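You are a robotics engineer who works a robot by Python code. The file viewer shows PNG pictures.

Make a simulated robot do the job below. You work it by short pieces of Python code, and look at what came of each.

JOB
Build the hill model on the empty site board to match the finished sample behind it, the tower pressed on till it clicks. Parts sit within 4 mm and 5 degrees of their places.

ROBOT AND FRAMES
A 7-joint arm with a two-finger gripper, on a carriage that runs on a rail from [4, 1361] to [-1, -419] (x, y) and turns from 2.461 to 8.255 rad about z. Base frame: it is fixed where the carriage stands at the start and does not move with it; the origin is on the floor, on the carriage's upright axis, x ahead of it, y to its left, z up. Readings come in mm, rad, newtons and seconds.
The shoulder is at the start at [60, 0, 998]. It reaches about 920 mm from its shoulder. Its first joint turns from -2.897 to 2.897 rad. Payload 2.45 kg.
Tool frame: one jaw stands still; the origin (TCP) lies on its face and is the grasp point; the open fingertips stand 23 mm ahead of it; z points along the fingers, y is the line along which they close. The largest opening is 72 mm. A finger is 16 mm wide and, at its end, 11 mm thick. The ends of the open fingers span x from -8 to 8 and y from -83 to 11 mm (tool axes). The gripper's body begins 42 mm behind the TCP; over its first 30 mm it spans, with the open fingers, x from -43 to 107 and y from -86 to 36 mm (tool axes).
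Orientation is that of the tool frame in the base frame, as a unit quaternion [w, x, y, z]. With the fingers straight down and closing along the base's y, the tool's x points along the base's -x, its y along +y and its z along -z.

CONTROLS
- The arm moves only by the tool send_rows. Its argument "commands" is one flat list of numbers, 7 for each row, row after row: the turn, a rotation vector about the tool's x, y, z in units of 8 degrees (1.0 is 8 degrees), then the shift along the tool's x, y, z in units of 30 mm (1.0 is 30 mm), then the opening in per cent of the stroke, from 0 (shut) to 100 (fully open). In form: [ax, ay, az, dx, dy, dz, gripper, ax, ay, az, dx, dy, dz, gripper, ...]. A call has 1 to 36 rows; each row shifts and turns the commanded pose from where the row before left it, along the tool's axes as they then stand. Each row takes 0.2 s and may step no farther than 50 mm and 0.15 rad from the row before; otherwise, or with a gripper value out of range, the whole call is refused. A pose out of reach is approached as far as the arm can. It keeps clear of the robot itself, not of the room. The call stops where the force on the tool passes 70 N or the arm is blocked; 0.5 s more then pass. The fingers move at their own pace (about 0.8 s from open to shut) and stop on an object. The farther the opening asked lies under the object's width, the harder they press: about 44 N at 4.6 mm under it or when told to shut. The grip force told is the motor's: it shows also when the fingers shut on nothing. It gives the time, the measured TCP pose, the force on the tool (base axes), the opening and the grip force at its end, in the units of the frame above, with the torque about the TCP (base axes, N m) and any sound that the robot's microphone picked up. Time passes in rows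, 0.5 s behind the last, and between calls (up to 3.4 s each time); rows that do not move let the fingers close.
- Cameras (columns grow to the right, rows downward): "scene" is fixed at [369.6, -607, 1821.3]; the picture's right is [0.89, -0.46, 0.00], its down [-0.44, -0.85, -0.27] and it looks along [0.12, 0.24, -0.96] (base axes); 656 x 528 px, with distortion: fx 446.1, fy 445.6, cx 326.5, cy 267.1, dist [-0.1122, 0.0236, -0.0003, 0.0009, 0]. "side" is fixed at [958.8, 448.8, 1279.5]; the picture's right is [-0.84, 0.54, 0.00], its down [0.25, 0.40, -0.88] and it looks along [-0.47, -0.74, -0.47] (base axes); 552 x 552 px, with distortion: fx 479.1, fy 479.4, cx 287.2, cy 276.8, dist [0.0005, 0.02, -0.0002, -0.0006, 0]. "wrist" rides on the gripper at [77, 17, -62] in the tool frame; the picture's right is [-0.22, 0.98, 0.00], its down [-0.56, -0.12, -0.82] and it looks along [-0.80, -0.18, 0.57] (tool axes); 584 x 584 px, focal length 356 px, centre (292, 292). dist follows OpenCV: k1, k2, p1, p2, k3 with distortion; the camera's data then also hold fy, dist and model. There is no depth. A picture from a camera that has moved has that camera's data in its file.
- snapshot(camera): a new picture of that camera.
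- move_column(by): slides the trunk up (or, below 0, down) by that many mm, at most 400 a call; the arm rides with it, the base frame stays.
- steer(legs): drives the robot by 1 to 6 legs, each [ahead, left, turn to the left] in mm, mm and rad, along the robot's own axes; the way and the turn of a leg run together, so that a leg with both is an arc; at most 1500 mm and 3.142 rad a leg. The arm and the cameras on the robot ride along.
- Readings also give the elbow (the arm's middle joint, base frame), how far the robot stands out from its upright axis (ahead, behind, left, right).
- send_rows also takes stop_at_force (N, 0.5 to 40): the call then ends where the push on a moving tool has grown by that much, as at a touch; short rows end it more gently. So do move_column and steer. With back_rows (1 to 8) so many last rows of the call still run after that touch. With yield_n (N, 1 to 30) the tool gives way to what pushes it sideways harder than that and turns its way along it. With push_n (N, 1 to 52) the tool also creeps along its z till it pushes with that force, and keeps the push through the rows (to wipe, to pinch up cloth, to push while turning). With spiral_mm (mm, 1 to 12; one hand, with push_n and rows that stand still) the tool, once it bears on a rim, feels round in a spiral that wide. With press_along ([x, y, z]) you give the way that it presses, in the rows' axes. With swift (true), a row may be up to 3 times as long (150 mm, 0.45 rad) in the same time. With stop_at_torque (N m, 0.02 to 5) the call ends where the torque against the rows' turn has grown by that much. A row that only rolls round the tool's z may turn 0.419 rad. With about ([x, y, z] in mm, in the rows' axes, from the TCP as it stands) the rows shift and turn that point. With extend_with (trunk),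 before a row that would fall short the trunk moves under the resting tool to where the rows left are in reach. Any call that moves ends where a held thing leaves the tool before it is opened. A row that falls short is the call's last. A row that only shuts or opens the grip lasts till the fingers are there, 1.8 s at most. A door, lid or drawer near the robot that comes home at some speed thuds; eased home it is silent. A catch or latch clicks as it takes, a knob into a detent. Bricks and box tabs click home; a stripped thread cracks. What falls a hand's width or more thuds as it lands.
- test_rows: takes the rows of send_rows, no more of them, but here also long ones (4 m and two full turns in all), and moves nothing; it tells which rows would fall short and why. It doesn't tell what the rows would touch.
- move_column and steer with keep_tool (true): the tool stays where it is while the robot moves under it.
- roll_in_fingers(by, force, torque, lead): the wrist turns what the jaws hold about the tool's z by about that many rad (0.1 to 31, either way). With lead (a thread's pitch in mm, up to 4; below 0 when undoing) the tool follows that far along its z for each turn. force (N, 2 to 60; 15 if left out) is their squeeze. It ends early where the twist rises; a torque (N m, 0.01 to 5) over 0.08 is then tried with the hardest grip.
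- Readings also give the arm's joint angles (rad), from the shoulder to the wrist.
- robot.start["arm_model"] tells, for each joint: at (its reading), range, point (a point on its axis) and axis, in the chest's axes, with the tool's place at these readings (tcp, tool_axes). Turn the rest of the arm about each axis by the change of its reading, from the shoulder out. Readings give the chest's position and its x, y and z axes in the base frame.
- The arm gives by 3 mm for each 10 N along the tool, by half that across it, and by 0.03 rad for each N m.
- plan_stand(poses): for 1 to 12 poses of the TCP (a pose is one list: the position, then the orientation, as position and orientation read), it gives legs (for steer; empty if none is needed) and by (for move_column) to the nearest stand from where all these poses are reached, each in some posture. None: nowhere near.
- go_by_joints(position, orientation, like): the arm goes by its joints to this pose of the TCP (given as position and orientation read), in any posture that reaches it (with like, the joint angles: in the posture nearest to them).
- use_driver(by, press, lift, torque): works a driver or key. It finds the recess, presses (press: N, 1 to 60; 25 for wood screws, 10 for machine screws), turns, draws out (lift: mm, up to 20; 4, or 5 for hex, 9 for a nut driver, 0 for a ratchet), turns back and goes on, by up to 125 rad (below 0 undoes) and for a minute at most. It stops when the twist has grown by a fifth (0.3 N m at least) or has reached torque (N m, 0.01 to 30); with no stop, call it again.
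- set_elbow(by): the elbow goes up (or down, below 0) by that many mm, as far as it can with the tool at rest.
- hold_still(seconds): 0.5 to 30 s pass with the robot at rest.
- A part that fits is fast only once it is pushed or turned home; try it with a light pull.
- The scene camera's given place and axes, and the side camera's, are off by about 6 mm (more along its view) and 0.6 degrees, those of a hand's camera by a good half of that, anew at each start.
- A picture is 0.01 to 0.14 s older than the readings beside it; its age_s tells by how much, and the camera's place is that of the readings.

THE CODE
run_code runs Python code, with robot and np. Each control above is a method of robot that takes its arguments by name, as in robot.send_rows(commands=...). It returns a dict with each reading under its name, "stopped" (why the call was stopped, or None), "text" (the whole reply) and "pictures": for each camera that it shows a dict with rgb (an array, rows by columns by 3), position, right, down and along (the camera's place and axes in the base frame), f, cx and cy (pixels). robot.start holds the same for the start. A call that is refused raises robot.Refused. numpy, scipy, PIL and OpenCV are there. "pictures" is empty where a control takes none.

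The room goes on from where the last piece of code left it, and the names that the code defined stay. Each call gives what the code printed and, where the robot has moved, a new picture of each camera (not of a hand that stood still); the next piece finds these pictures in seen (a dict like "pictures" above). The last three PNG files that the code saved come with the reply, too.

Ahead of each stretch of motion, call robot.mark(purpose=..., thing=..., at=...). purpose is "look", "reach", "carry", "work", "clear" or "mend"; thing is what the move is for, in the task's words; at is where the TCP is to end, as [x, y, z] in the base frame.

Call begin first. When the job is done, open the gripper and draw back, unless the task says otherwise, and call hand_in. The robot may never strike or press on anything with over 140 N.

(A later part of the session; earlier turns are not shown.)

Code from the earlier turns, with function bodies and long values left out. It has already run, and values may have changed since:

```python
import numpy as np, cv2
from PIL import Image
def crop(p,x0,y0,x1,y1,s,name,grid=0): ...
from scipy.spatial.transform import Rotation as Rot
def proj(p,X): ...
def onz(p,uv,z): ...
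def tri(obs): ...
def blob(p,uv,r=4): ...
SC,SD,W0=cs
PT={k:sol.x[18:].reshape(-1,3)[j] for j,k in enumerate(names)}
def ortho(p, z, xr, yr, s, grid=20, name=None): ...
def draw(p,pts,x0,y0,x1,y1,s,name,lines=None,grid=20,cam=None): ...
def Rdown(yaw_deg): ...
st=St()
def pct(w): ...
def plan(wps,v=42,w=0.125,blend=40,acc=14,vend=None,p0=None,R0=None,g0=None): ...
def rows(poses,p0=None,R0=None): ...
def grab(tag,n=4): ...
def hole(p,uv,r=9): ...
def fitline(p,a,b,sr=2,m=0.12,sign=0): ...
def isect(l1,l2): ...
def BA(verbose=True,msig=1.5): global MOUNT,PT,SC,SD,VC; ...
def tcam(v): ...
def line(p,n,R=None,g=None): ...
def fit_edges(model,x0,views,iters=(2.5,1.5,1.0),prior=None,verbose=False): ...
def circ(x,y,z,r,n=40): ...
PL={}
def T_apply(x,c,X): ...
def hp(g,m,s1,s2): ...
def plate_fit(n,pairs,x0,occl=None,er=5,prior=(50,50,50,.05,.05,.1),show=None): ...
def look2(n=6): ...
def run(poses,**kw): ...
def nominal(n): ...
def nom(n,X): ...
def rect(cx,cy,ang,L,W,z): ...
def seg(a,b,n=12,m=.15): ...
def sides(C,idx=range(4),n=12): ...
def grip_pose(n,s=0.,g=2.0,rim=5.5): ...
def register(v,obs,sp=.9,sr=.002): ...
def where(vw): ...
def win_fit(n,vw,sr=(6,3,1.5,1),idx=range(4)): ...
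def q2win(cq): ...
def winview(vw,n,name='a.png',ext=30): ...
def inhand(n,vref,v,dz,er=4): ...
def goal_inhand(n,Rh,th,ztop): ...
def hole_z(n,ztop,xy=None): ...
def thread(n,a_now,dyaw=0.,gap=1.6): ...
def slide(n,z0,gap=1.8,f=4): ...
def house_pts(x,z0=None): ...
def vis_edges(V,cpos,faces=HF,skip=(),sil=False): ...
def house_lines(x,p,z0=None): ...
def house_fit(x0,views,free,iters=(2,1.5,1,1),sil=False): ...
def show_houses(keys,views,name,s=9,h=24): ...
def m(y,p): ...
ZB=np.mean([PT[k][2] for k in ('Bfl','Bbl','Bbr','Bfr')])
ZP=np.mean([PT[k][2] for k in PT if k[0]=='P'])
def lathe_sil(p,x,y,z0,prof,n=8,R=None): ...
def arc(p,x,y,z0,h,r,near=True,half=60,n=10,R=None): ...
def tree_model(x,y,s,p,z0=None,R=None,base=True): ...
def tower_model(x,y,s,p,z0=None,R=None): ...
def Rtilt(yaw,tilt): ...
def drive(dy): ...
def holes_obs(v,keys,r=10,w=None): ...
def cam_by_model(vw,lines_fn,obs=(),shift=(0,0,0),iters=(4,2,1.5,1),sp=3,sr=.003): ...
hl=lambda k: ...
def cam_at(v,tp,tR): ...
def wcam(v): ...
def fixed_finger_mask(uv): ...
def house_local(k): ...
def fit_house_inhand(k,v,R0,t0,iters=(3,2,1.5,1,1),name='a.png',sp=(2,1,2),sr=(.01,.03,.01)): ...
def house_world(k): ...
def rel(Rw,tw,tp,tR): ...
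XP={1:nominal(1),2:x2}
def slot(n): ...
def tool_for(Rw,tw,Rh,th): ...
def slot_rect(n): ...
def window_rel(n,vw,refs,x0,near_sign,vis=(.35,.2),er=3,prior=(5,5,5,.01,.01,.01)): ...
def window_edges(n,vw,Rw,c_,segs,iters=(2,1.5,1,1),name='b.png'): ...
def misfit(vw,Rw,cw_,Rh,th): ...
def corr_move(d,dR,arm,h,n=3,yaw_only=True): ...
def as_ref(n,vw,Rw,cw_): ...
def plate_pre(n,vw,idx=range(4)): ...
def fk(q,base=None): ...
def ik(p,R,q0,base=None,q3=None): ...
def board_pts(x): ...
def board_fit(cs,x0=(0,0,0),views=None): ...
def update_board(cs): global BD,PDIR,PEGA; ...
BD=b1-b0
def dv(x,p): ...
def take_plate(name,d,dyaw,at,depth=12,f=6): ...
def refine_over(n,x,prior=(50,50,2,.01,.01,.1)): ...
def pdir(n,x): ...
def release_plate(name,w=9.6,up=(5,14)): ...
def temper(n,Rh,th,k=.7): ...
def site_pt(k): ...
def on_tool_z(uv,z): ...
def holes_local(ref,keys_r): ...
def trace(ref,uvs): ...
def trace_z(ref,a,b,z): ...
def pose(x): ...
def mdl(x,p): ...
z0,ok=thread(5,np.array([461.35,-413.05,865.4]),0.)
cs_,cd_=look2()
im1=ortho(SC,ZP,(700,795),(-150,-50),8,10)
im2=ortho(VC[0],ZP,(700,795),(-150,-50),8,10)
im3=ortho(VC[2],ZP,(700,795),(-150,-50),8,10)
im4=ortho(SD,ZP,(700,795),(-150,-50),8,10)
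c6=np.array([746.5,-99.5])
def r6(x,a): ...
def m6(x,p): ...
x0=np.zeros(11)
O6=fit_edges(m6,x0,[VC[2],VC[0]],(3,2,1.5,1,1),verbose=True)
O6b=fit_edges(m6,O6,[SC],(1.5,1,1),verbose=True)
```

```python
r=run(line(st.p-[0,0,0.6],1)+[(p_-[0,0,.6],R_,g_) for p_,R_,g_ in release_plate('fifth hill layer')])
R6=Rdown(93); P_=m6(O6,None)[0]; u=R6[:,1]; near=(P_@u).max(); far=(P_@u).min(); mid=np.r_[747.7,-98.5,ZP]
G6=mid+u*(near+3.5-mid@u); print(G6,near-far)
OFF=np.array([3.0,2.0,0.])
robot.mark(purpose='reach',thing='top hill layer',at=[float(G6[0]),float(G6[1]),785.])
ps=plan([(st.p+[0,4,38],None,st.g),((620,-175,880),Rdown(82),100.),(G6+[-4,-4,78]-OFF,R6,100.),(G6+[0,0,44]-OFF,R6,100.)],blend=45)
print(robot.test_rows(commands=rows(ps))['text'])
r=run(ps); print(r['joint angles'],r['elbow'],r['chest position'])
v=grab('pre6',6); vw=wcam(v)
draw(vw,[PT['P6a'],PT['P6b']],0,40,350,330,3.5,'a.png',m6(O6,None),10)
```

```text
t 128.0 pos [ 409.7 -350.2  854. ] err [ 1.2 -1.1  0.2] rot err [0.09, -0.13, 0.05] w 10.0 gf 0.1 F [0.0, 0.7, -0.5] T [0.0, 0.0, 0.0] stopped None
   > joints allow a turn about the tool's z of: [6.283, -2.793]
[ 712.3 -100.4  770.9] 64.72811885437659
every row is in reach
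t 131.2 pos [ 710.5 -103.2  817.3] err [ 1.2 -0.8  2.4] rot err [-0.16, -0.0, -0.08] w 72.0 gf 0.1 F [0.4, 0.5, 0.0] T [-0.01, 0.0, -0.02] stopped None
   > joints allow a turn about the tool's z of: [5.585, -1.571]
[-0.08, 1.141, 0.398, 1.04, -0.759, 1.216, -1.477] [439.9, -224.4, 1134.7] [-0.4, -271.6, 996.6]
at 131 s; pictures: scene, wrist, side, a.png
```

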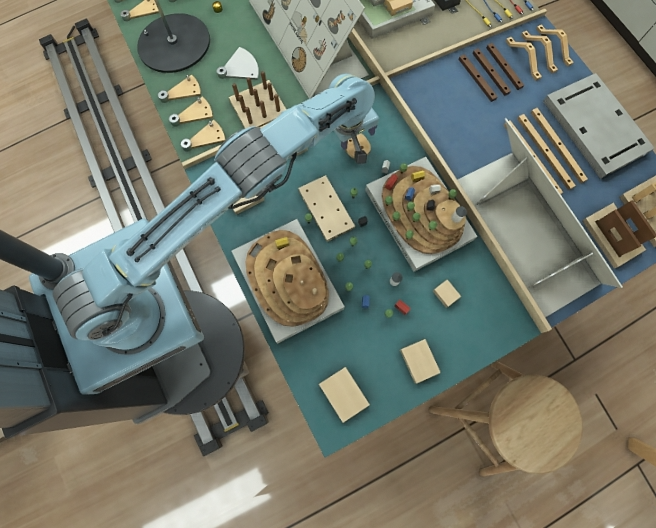

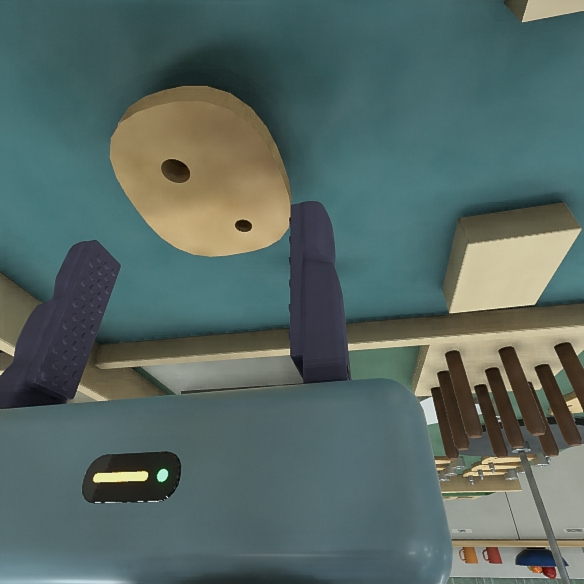

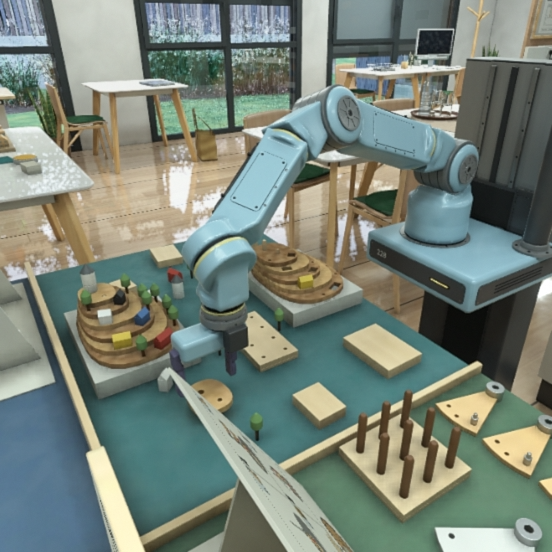

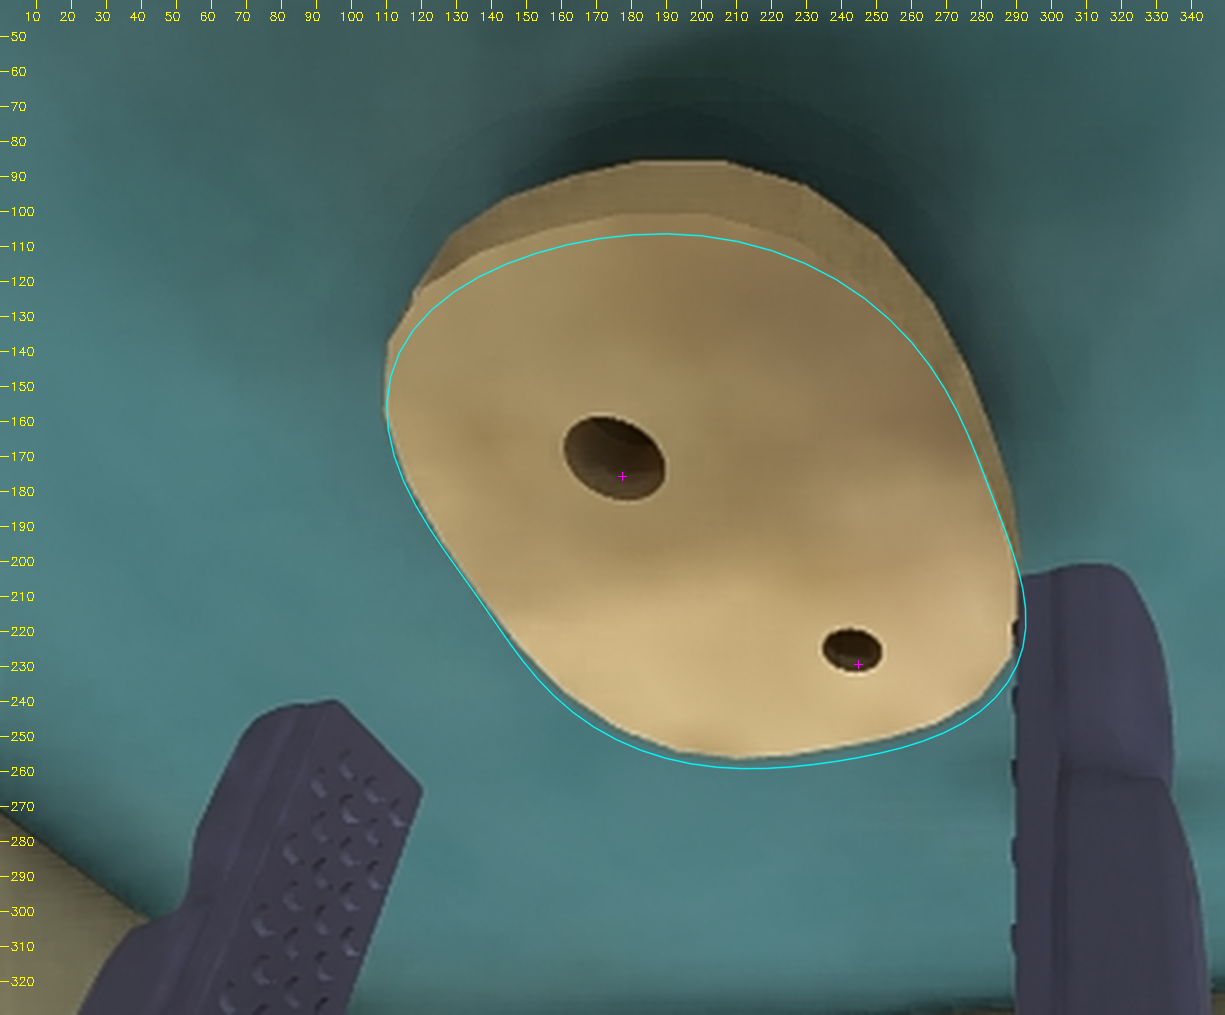

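```python
obs=[(PT['P6a'],hole(v,(175.5,170.5),22)),(PT['P6b'],hole(v,(243,225.3),14))]
V6=register(v,obs,sp=2); tp,tR=where(V6)
H6=holes_local(V6,(('P6a',5.2),('P6b',3.7))); print(np.linalg.norm(H6['P6a'][:2]-H6['P6b'][:2]))
def r6(x,a): return x[0]+sum(x[2*k-1]*np.cos(k*a)+x[2*k]*np.sin(k*a) for k in range(1,len(x)//2+1))
O6=fit_edges(m6,np.r_[O6,np.zeros(6)],[V6],(3,2,1.5,1,1),verbose=True)
P_=(m6(O6,None)[0]-tp)@tR; print('in tool: min',P_.min(0),'max',P_.max(0),'widest at x',P_[P_[:,1].argmax(),0],P_[P_[:,1].argmin(),0])
print([(a,round(float(np.ptp(P_[:,:2]@[np.sin(np.radians(a)),np.cos(np.radians(a))])),1)) for a in range(-8,9,2)])
draw(V6,[],90,70,310,270,5,'a.png',m6(O6,None),10)
cs_,cd_=look2(); update_board(cs_)
XP[5]=plate_fit(5,[(SC,cs_),(SD,cd_)],nominal(5),prior=(50,50,.3,.001,.001,.1))
TH={}
for k in ('P1t1','P1t2','P1t3','P1t4','P3t1','P3t2','P4t1','P5t1'):
    n=int(k[1]); X=nom(n,PT[k]); uv=hole(cs_,proj(cs_,X)[0],4)
    TH[k]=onz(cs_,uv,ZB+10*n) if uv is not None else X; print(k,TH[k],TH[k]-X,uv is None)
draw(cs_,list(TH.values()),225,215,350,335,8,'b.png',None,10)
```

```text
reg [-0.3  1.7  0.8] [0.01, -0.0, 0.02] res [-0.0, 0.1, 0.1, -0.1]
TCP seen [712.4 -99.4 817.1] minus cmd [3.  2.9 2.2] rot [-0.08, -0.01, -0.03]
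P6a [755.57, -111.11, 5.3] [0.07, 0.19]
P6b [738.22, -79.3, 3.74] [0.07, 0.19]
36.240811471581225
median res 0.11
in tool: min [-36.  -67.7  46.1] max [38.  -3.5 46.2] widest at x -5.249578853998276 -2.3531246931948817
[(-8, 65.6), (-6, 65.2), (-4, 64.7), (-2, 64.4), (0, 64.3), (2, 64.3), (4, 64.4), (6, 64.7), (8, 65.1)]
median res 0.09
board moved [1.46, -2.17] -0.01 peg [461.21, -412.32]
a [461.22, -412.86, 827.06] b [446.45, -380.08, 827.08] dir 114.25 rot [0.01, -0.01, -8.51] corr [np.float64(0.93), np.float64(0.34)] [4917, 2741]
P1t1 [ 428.1 -231.1  786.5] [-0. -0. -0.] False
P1t2 [ 349.6 -290.9  786.5] [-0.  -0.2 -0.1] False
P1t3 [ 345.9 -335.1  786.5] [ 0.3 -0.5  0. ] False
P1t4 [ 349.2 -390.8  786.6] [0. 0. 0.] True
P3t1 [ 381.9 -335.   806.5] [-0.4  0.1  0.1] False
P3t2 [ 379.9 -364.5  806.5] [0.9 0.6 0. ] False
P4t1 [ 400.  -404.1  816.5] [ 1.  -1.2 -0. ] False
P5t1 [ 479.2 -359.4  826.5] [-0.  -0.4  0. ] False
at 131 s; pictures: a.png, b.png
```

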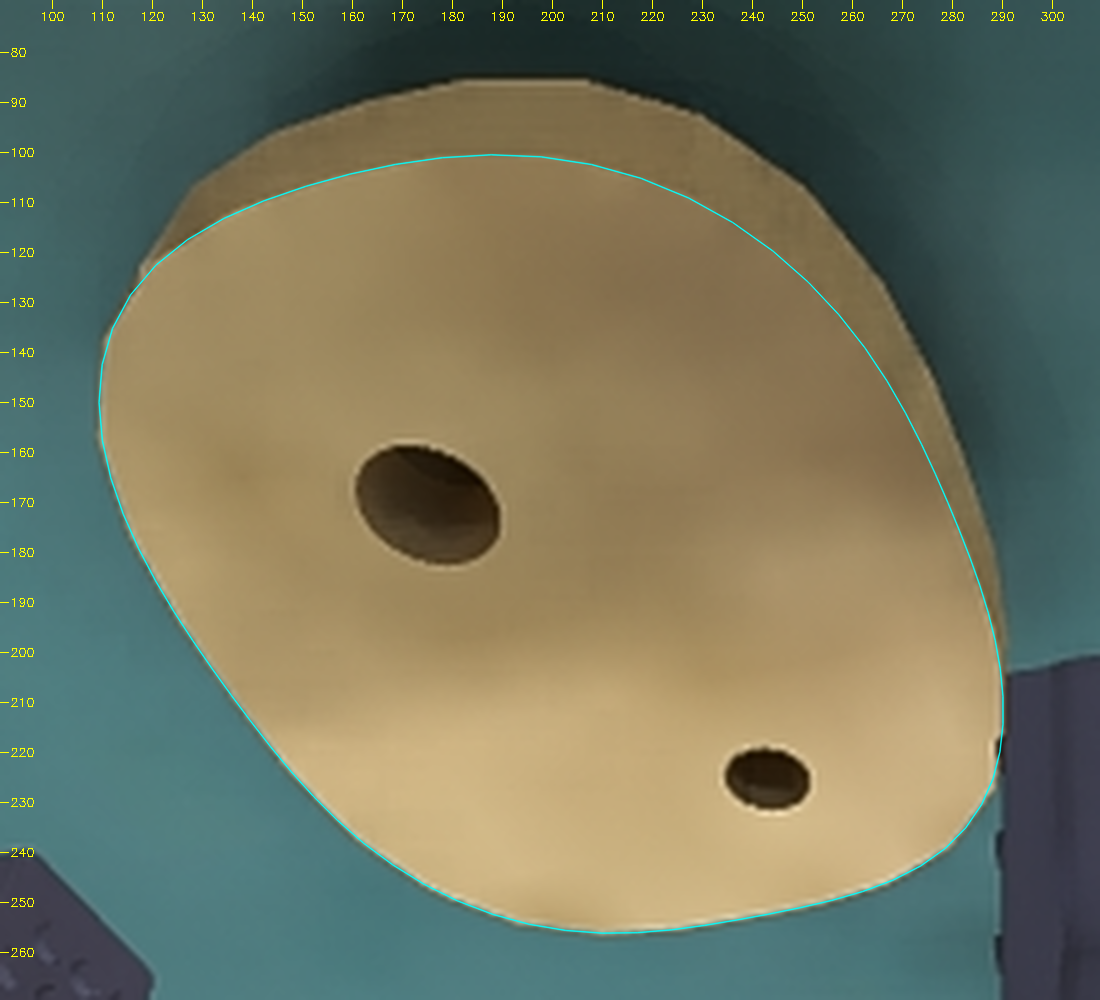

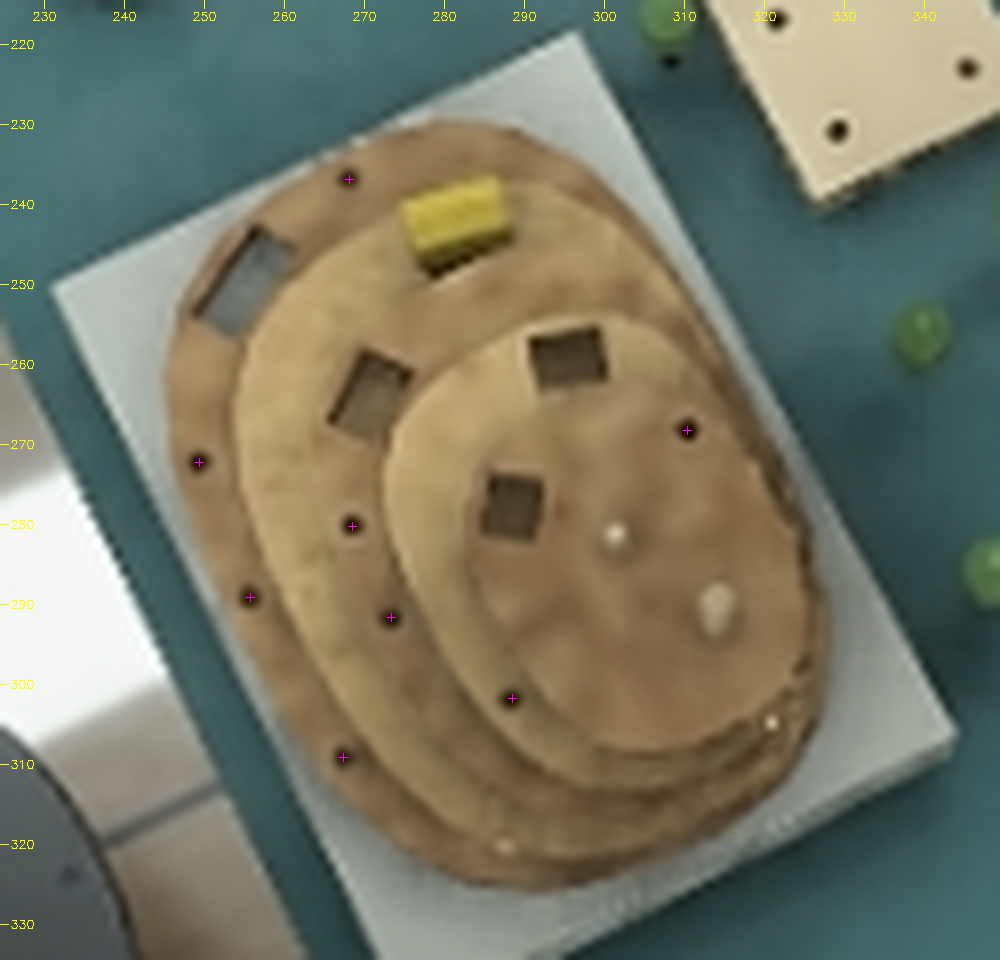

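```python
top=st.p+st.R[:,0]*-2+st.R[:,1]*0.3-[0,0,46.2-23]
ps=[(st.p+(top+[0,0,5]-st.p)*f_,st.R,100.) for f_ in (.35,.8,1.)]+[(top-[0,0,z],st.R,100.) for z in (-1,2,5,8.5)]
r=run(ps,stop_at_force=4)
if not r['stopped']:
    q=st.p-st.R[:,1]*3.4
    r=run([(st.p-st.R[:,1]*2,st.R,pct(67)),(q,st.R,pct(58)),(q,st.R,pct(58)),(q,st.R,pct(58))])
    robot.mark(purpose='carry',thing='top hill layer',at=[423.,-399.,851.])
    r=run([(st.p+[-x_,-x_*.5,z],st.R,st.g) for x_,z in ((0,3),(0,10),(2,22),(6,40),(12,58),(19,73),(25,82))])
    vh=grab('hold6',6); tc=tcam(vh)
    def plate6_inhand(v,R0,t0,iters=(5,3,2,1,1)):
        Ls=[circ(x[0],x[1],ZP,x[2],30) for x in H6.values()]; o=m6(O6,None)[0]; ot=o@R0.T+t0
        for m_ in ((ot[:,0]>14)&(ot[:,1]<-8),(ot[:,0]<-14)&(ot[:,1]<-12)&(ot[:,1]>-56)):
            idx=np.nonzero(m_)[0]
            for g_ in np.split(idx,np.nonzero(np.diff(idx)>1)[0]+1):
                if len(g_)>2: Ls.append(o[g_])
        piv=R0@np.r_[c6,ZP]+t0; tc=tcam(v)
        def pose(x): D=Rot.from_rotvec(x[3:]).as_matrix(); return D@R0,D@(t0-piv)+piv+x[:3]
        def mdl(x,p): R,t=pose(x); return [l@R.T+t for l in Ls]
        x=fit_edges(mdl,np.zeros(6),[tc],iters,verbose=True); R,t=pose(x)
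        print('a',R@a6+t,'b',R@b6+t,'normal',np.degrees(R@[0,0,-1])[:2].round(2).tolist(),x[:3],np.degrees(x[3:]))
        draw(tc,[],80,130,330,330,5,'a.png',mdl(x,tc),10); return R,t
    a6=np.r_[H6['P6a'][:2],ZP]; b6=np.r_[H6['P6b'][:2],ZP]
    Rh6,th6=plate6_inhand(vh,tR.T,-tR.T@tp+[2,3.7,-31.7])
```

```text
t 133.2 pos [709.3 -99.2 784.2] err [0.4 1.2 1. ] rot err [-0.16, -0.0, -0.08] w 72.0 gf 0.2 F [0.2, 0.0, -0.5] T [0.01, 0.01, -0.01] stopped None
   > joints allow a turn about the tool's z of: [5.411, -1.571]
t 134.2 pos [714.8 -99.4 784.4] err [2.5 0.8 1.2] rot err [-0.16, -0.0, 0.4] w 63.6 gf 39.4 F [0.3, 0.7, -0.3] T [0.01, -0.01, 0.0] stopped None
   > mean force: [0.36, 0.3, -0.13]
   > joints allow a turn about the tool's z of: [5.411, -1.571]
t 135.9 pos [ 689.4 -111.8  866.9] err [2.1 0.9 1.7] rot err [-0.16, -0.0, 0.4] w 63.6 gf 42.7 F [0.3, 0.2, -0.1] T [0.01, -0.02, -0.01] stopped None
   > joints allow a turn about the tool's z of: [6.109, -1.571]
median res 0.07
a [ 16.6 -38.2  13.4] b [-16.1 -22.5  13.4] normal [0.09, 0.02] [ 0.7  0.6 -1.1] [-0.   0.2  0. ]
at 136 s; pictures: scene, wrist, side, a.png
```

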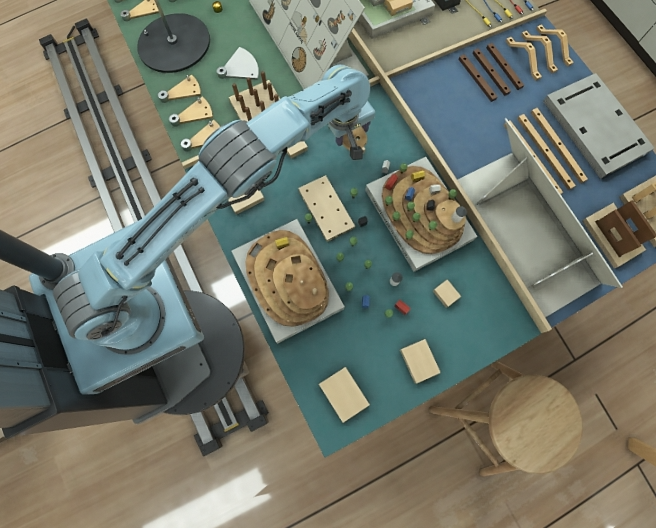

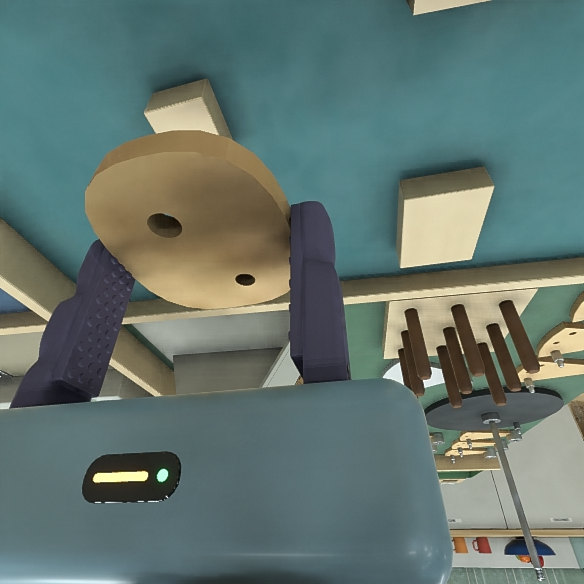

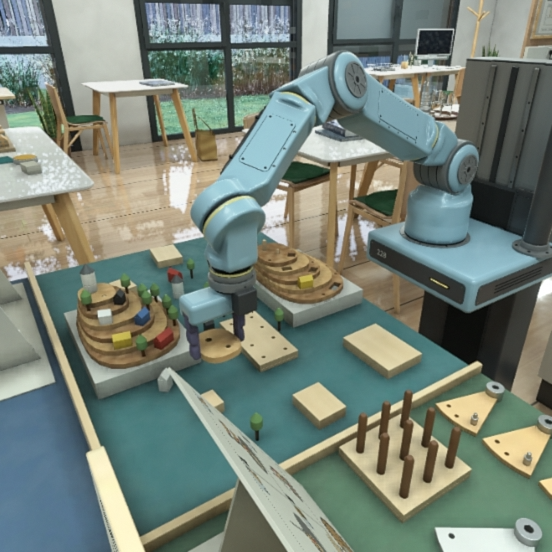

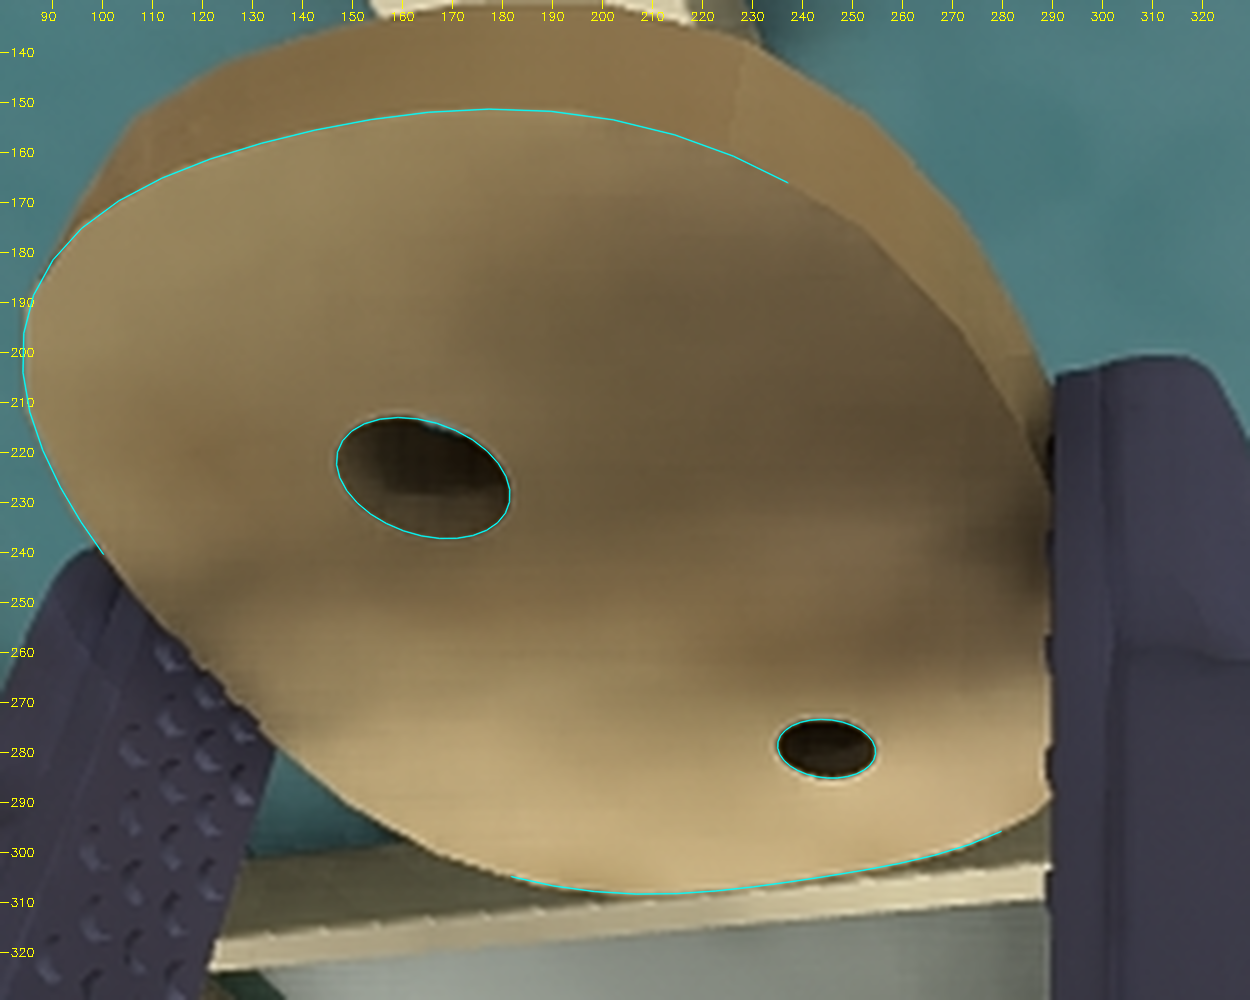

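```python
PL[6]['a']=a6; PL[6]['b']=b6
OFF=np.array([3.8,1.5,0.3])
pg,Rg,xg=goal_inhand(6,Rh6,th6,ZB+74+4+10); print(pg)
ps=plan([(st.p+[-55,-55,24],None,None),(pg+[30,35,12],Rg,None),(pg,Rg,None)],v=38,acc=10,blend=40)
r=run(ps+[ps[-1]]*2); print(r['joint angles'],r['elbow'])
cs_,cd_=look2(); v=grab('over6',6); vw=wcam(v)
L=[T_apply(xg,a6,circ(*h,r_)) for h,r_ in ((a6,5.3),(b6,3.7))]+[T_apply(xg,a6,m6(O6,None)[0])]
draw(cs_,[],250,225,350,325,8,'a.png',L,10); draw(cd_,[],235,190,345,290,9,'b.png',L,10)
draw(vw,list(TH.values())+list(board_pts(BD)),0,0,584,400,2.2,'c.png',None,20)
```

```text
[ 419.6 -396.5  877.6]
t 139.3 pos [ 420.6 -397.8  877.9] err [ 1.  -1.3  0.3] rot err [0.07, -0.14, 0.23] w 63.6 gf 42.3 F [0.0, -0.5, 0.2] T [0.01, 0.02, -0.03] stopped None
   > mean force: [-0.12, 0.26, 0.34]
   > joints allow a turn about the tool's z of: [6.283, -1.92]
[0.696, 0.51, 0.443, 2.258, -0.618, 0.534, -1.559] [245.6, -406.9, 1334.7]
at 139 s; pictures: scene, wrist, side, a.png, b.png, c.png
```

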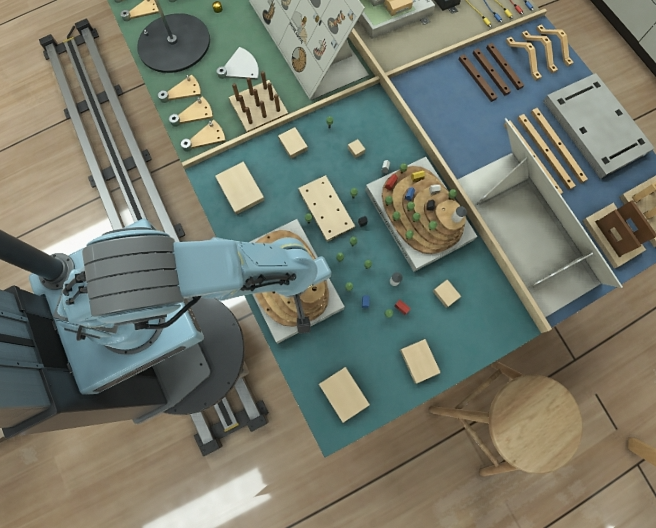

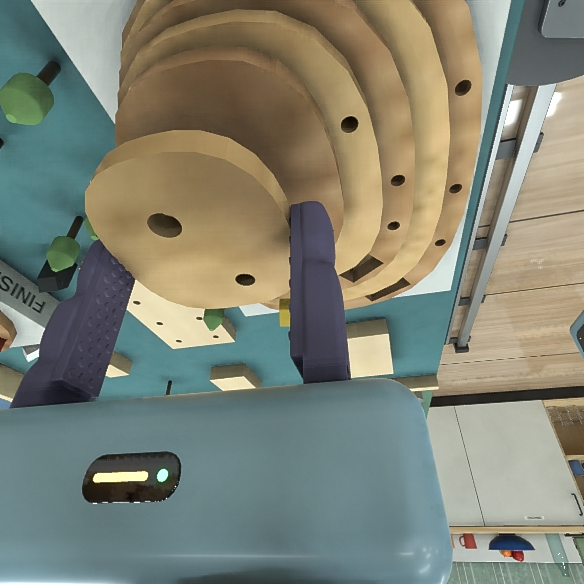

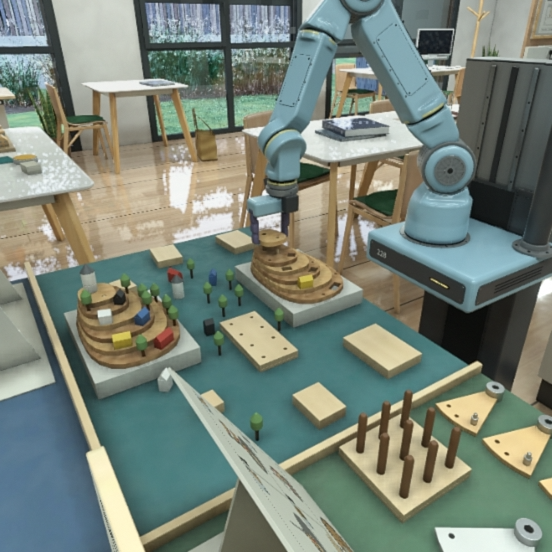

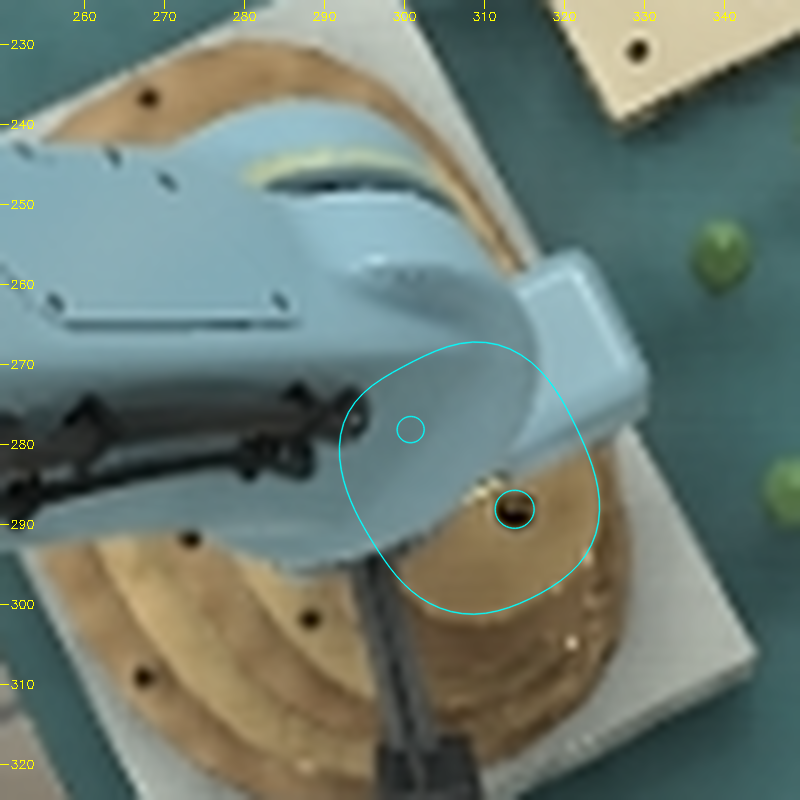

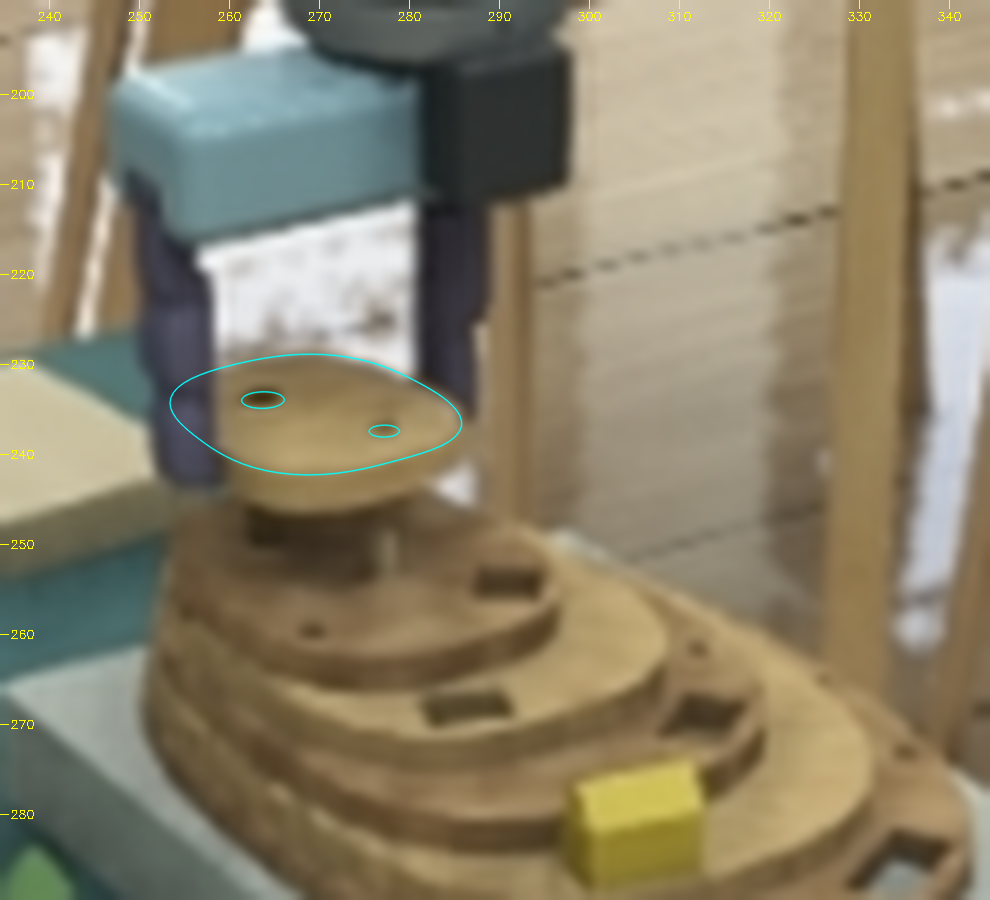

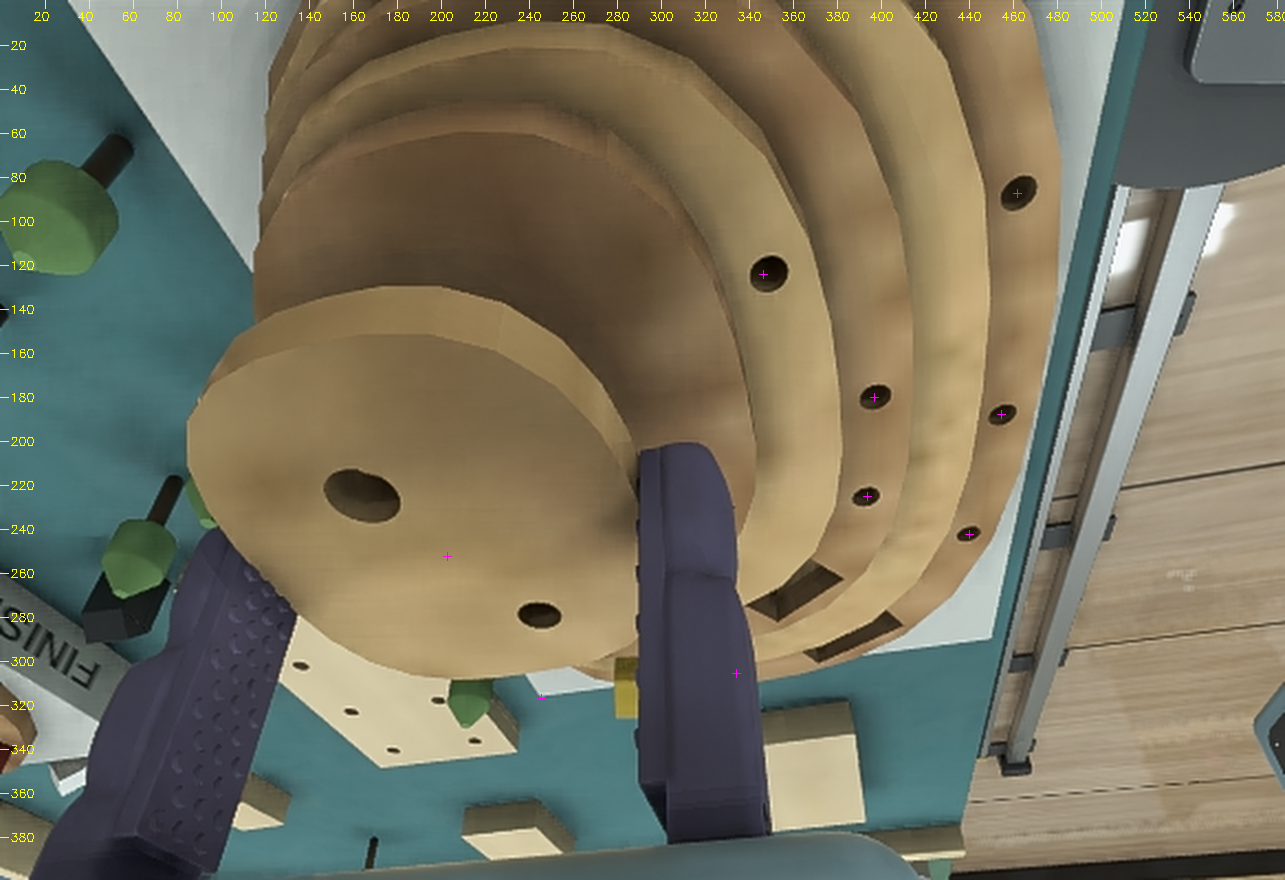

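```python
ks=['P1t2','P1t3','P1t4','P3t1','P3t2','P4t1']
obs=[(TH[k],hole(v,proj(vw,TH[k])[0],13)) for k in ks]
la=fitline(v,(451,287),(505,30),2); lb=fitline(v,(398,294.5),(449,289.5),2); obs.append((board_pts(BD)[0],isect(la,lb)))
obs+=holes_obs(v,['r1','r5'],6,vw)
vw2=register(v,obs,sp=2); tp,tR=where(vw2)
A6=tp+tR@(Rh6@a6+th6); B6=tp+tR@(Rh6@b6+th6); print(A6,B6,np.degrees(np.arctan2(*(B6-A6)[1::-1])))
print(tri([(cd_,blob(cd_,proj(cd_,A6)[0],4)),(vw2,proj(vw2,A6)[0])]))
for k,o in zip(ks,obs): print(k,onz(vw2,o[1],TH[k][2]),TH[k])
V_over6=vw2
```

```text
reg [ 0.7 -0.3  0.2] [0.09, -0.05, 0.29] res [-0.1, -0.1, -0.6, -0.1, 0.3, 0.6, 0.5, -0.6, 0.1, 0.2, -1.4, -0.2, 0.4, -0.0, -0.1, 0.1, 0.1, 0.1]
TCP seen [ 423.5 -395.9  878.4] minus cmd [4.  0.6 0.7] rot [0.13, -0.12, 0.41]
[ 461.5 -412.9  865. ] [ 446.3 -380.   865.1] 114.80238188660688
(array([ 460.9, -413.2,  865.6]), [[-0.1, -0.0], [0.8, 0.1]])
P1t2 [ 349.6 -290.8  786.5] [ 349.6 -290.9  786.5]
P1t3 [ 345.5 -334.9  786.5] [ 345.9 -335.1  786.5]
P1t4 [ 349.4 -391.1  786.6] [ 349.2 -390.8  786.6]
P3t1 [ 382.2 -334.6  806.5] [ 381.9 -335.   806.5]
P3t2 [ 379.9 -364.7  806.5] [ 379.9 -364.5  806.5]
P4t1 [ 399.5 -403.9  816.5] [ 400.  -404.1  816.5]
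at 139 s; pictures: none, as the robot has not moved
```

```python
PEGA=np.array([461.2,-412.4]); OFF=tp-st.p
z0,ok=thread(6,np.array([461.25,-413.0,865.2]),-0.3)
if ok: r=slide(6,z0,gap=0.8,f=5)
cs_,cd_=look2(); crop(cd_,225,205,345,300,9,'b.png',10)
```

```text
t 140.6 pos [ 420.3 -396.9  869. ] err [ 0.7 -1.2  2. ] rot err [-0.01, -0.06, -0.12] w 63.6 gf 42.3 F [0.0, -2.1, -0.5] T [-0.03, -0.01, -0.06] stopped None
   > joints allow a turn about the tool's z of: [6.283, -1.92]
hole a top expected 854.5 seen 860.4 (4.02 px)
at 141 s; pictures: scene, wrist, side, b.png
```

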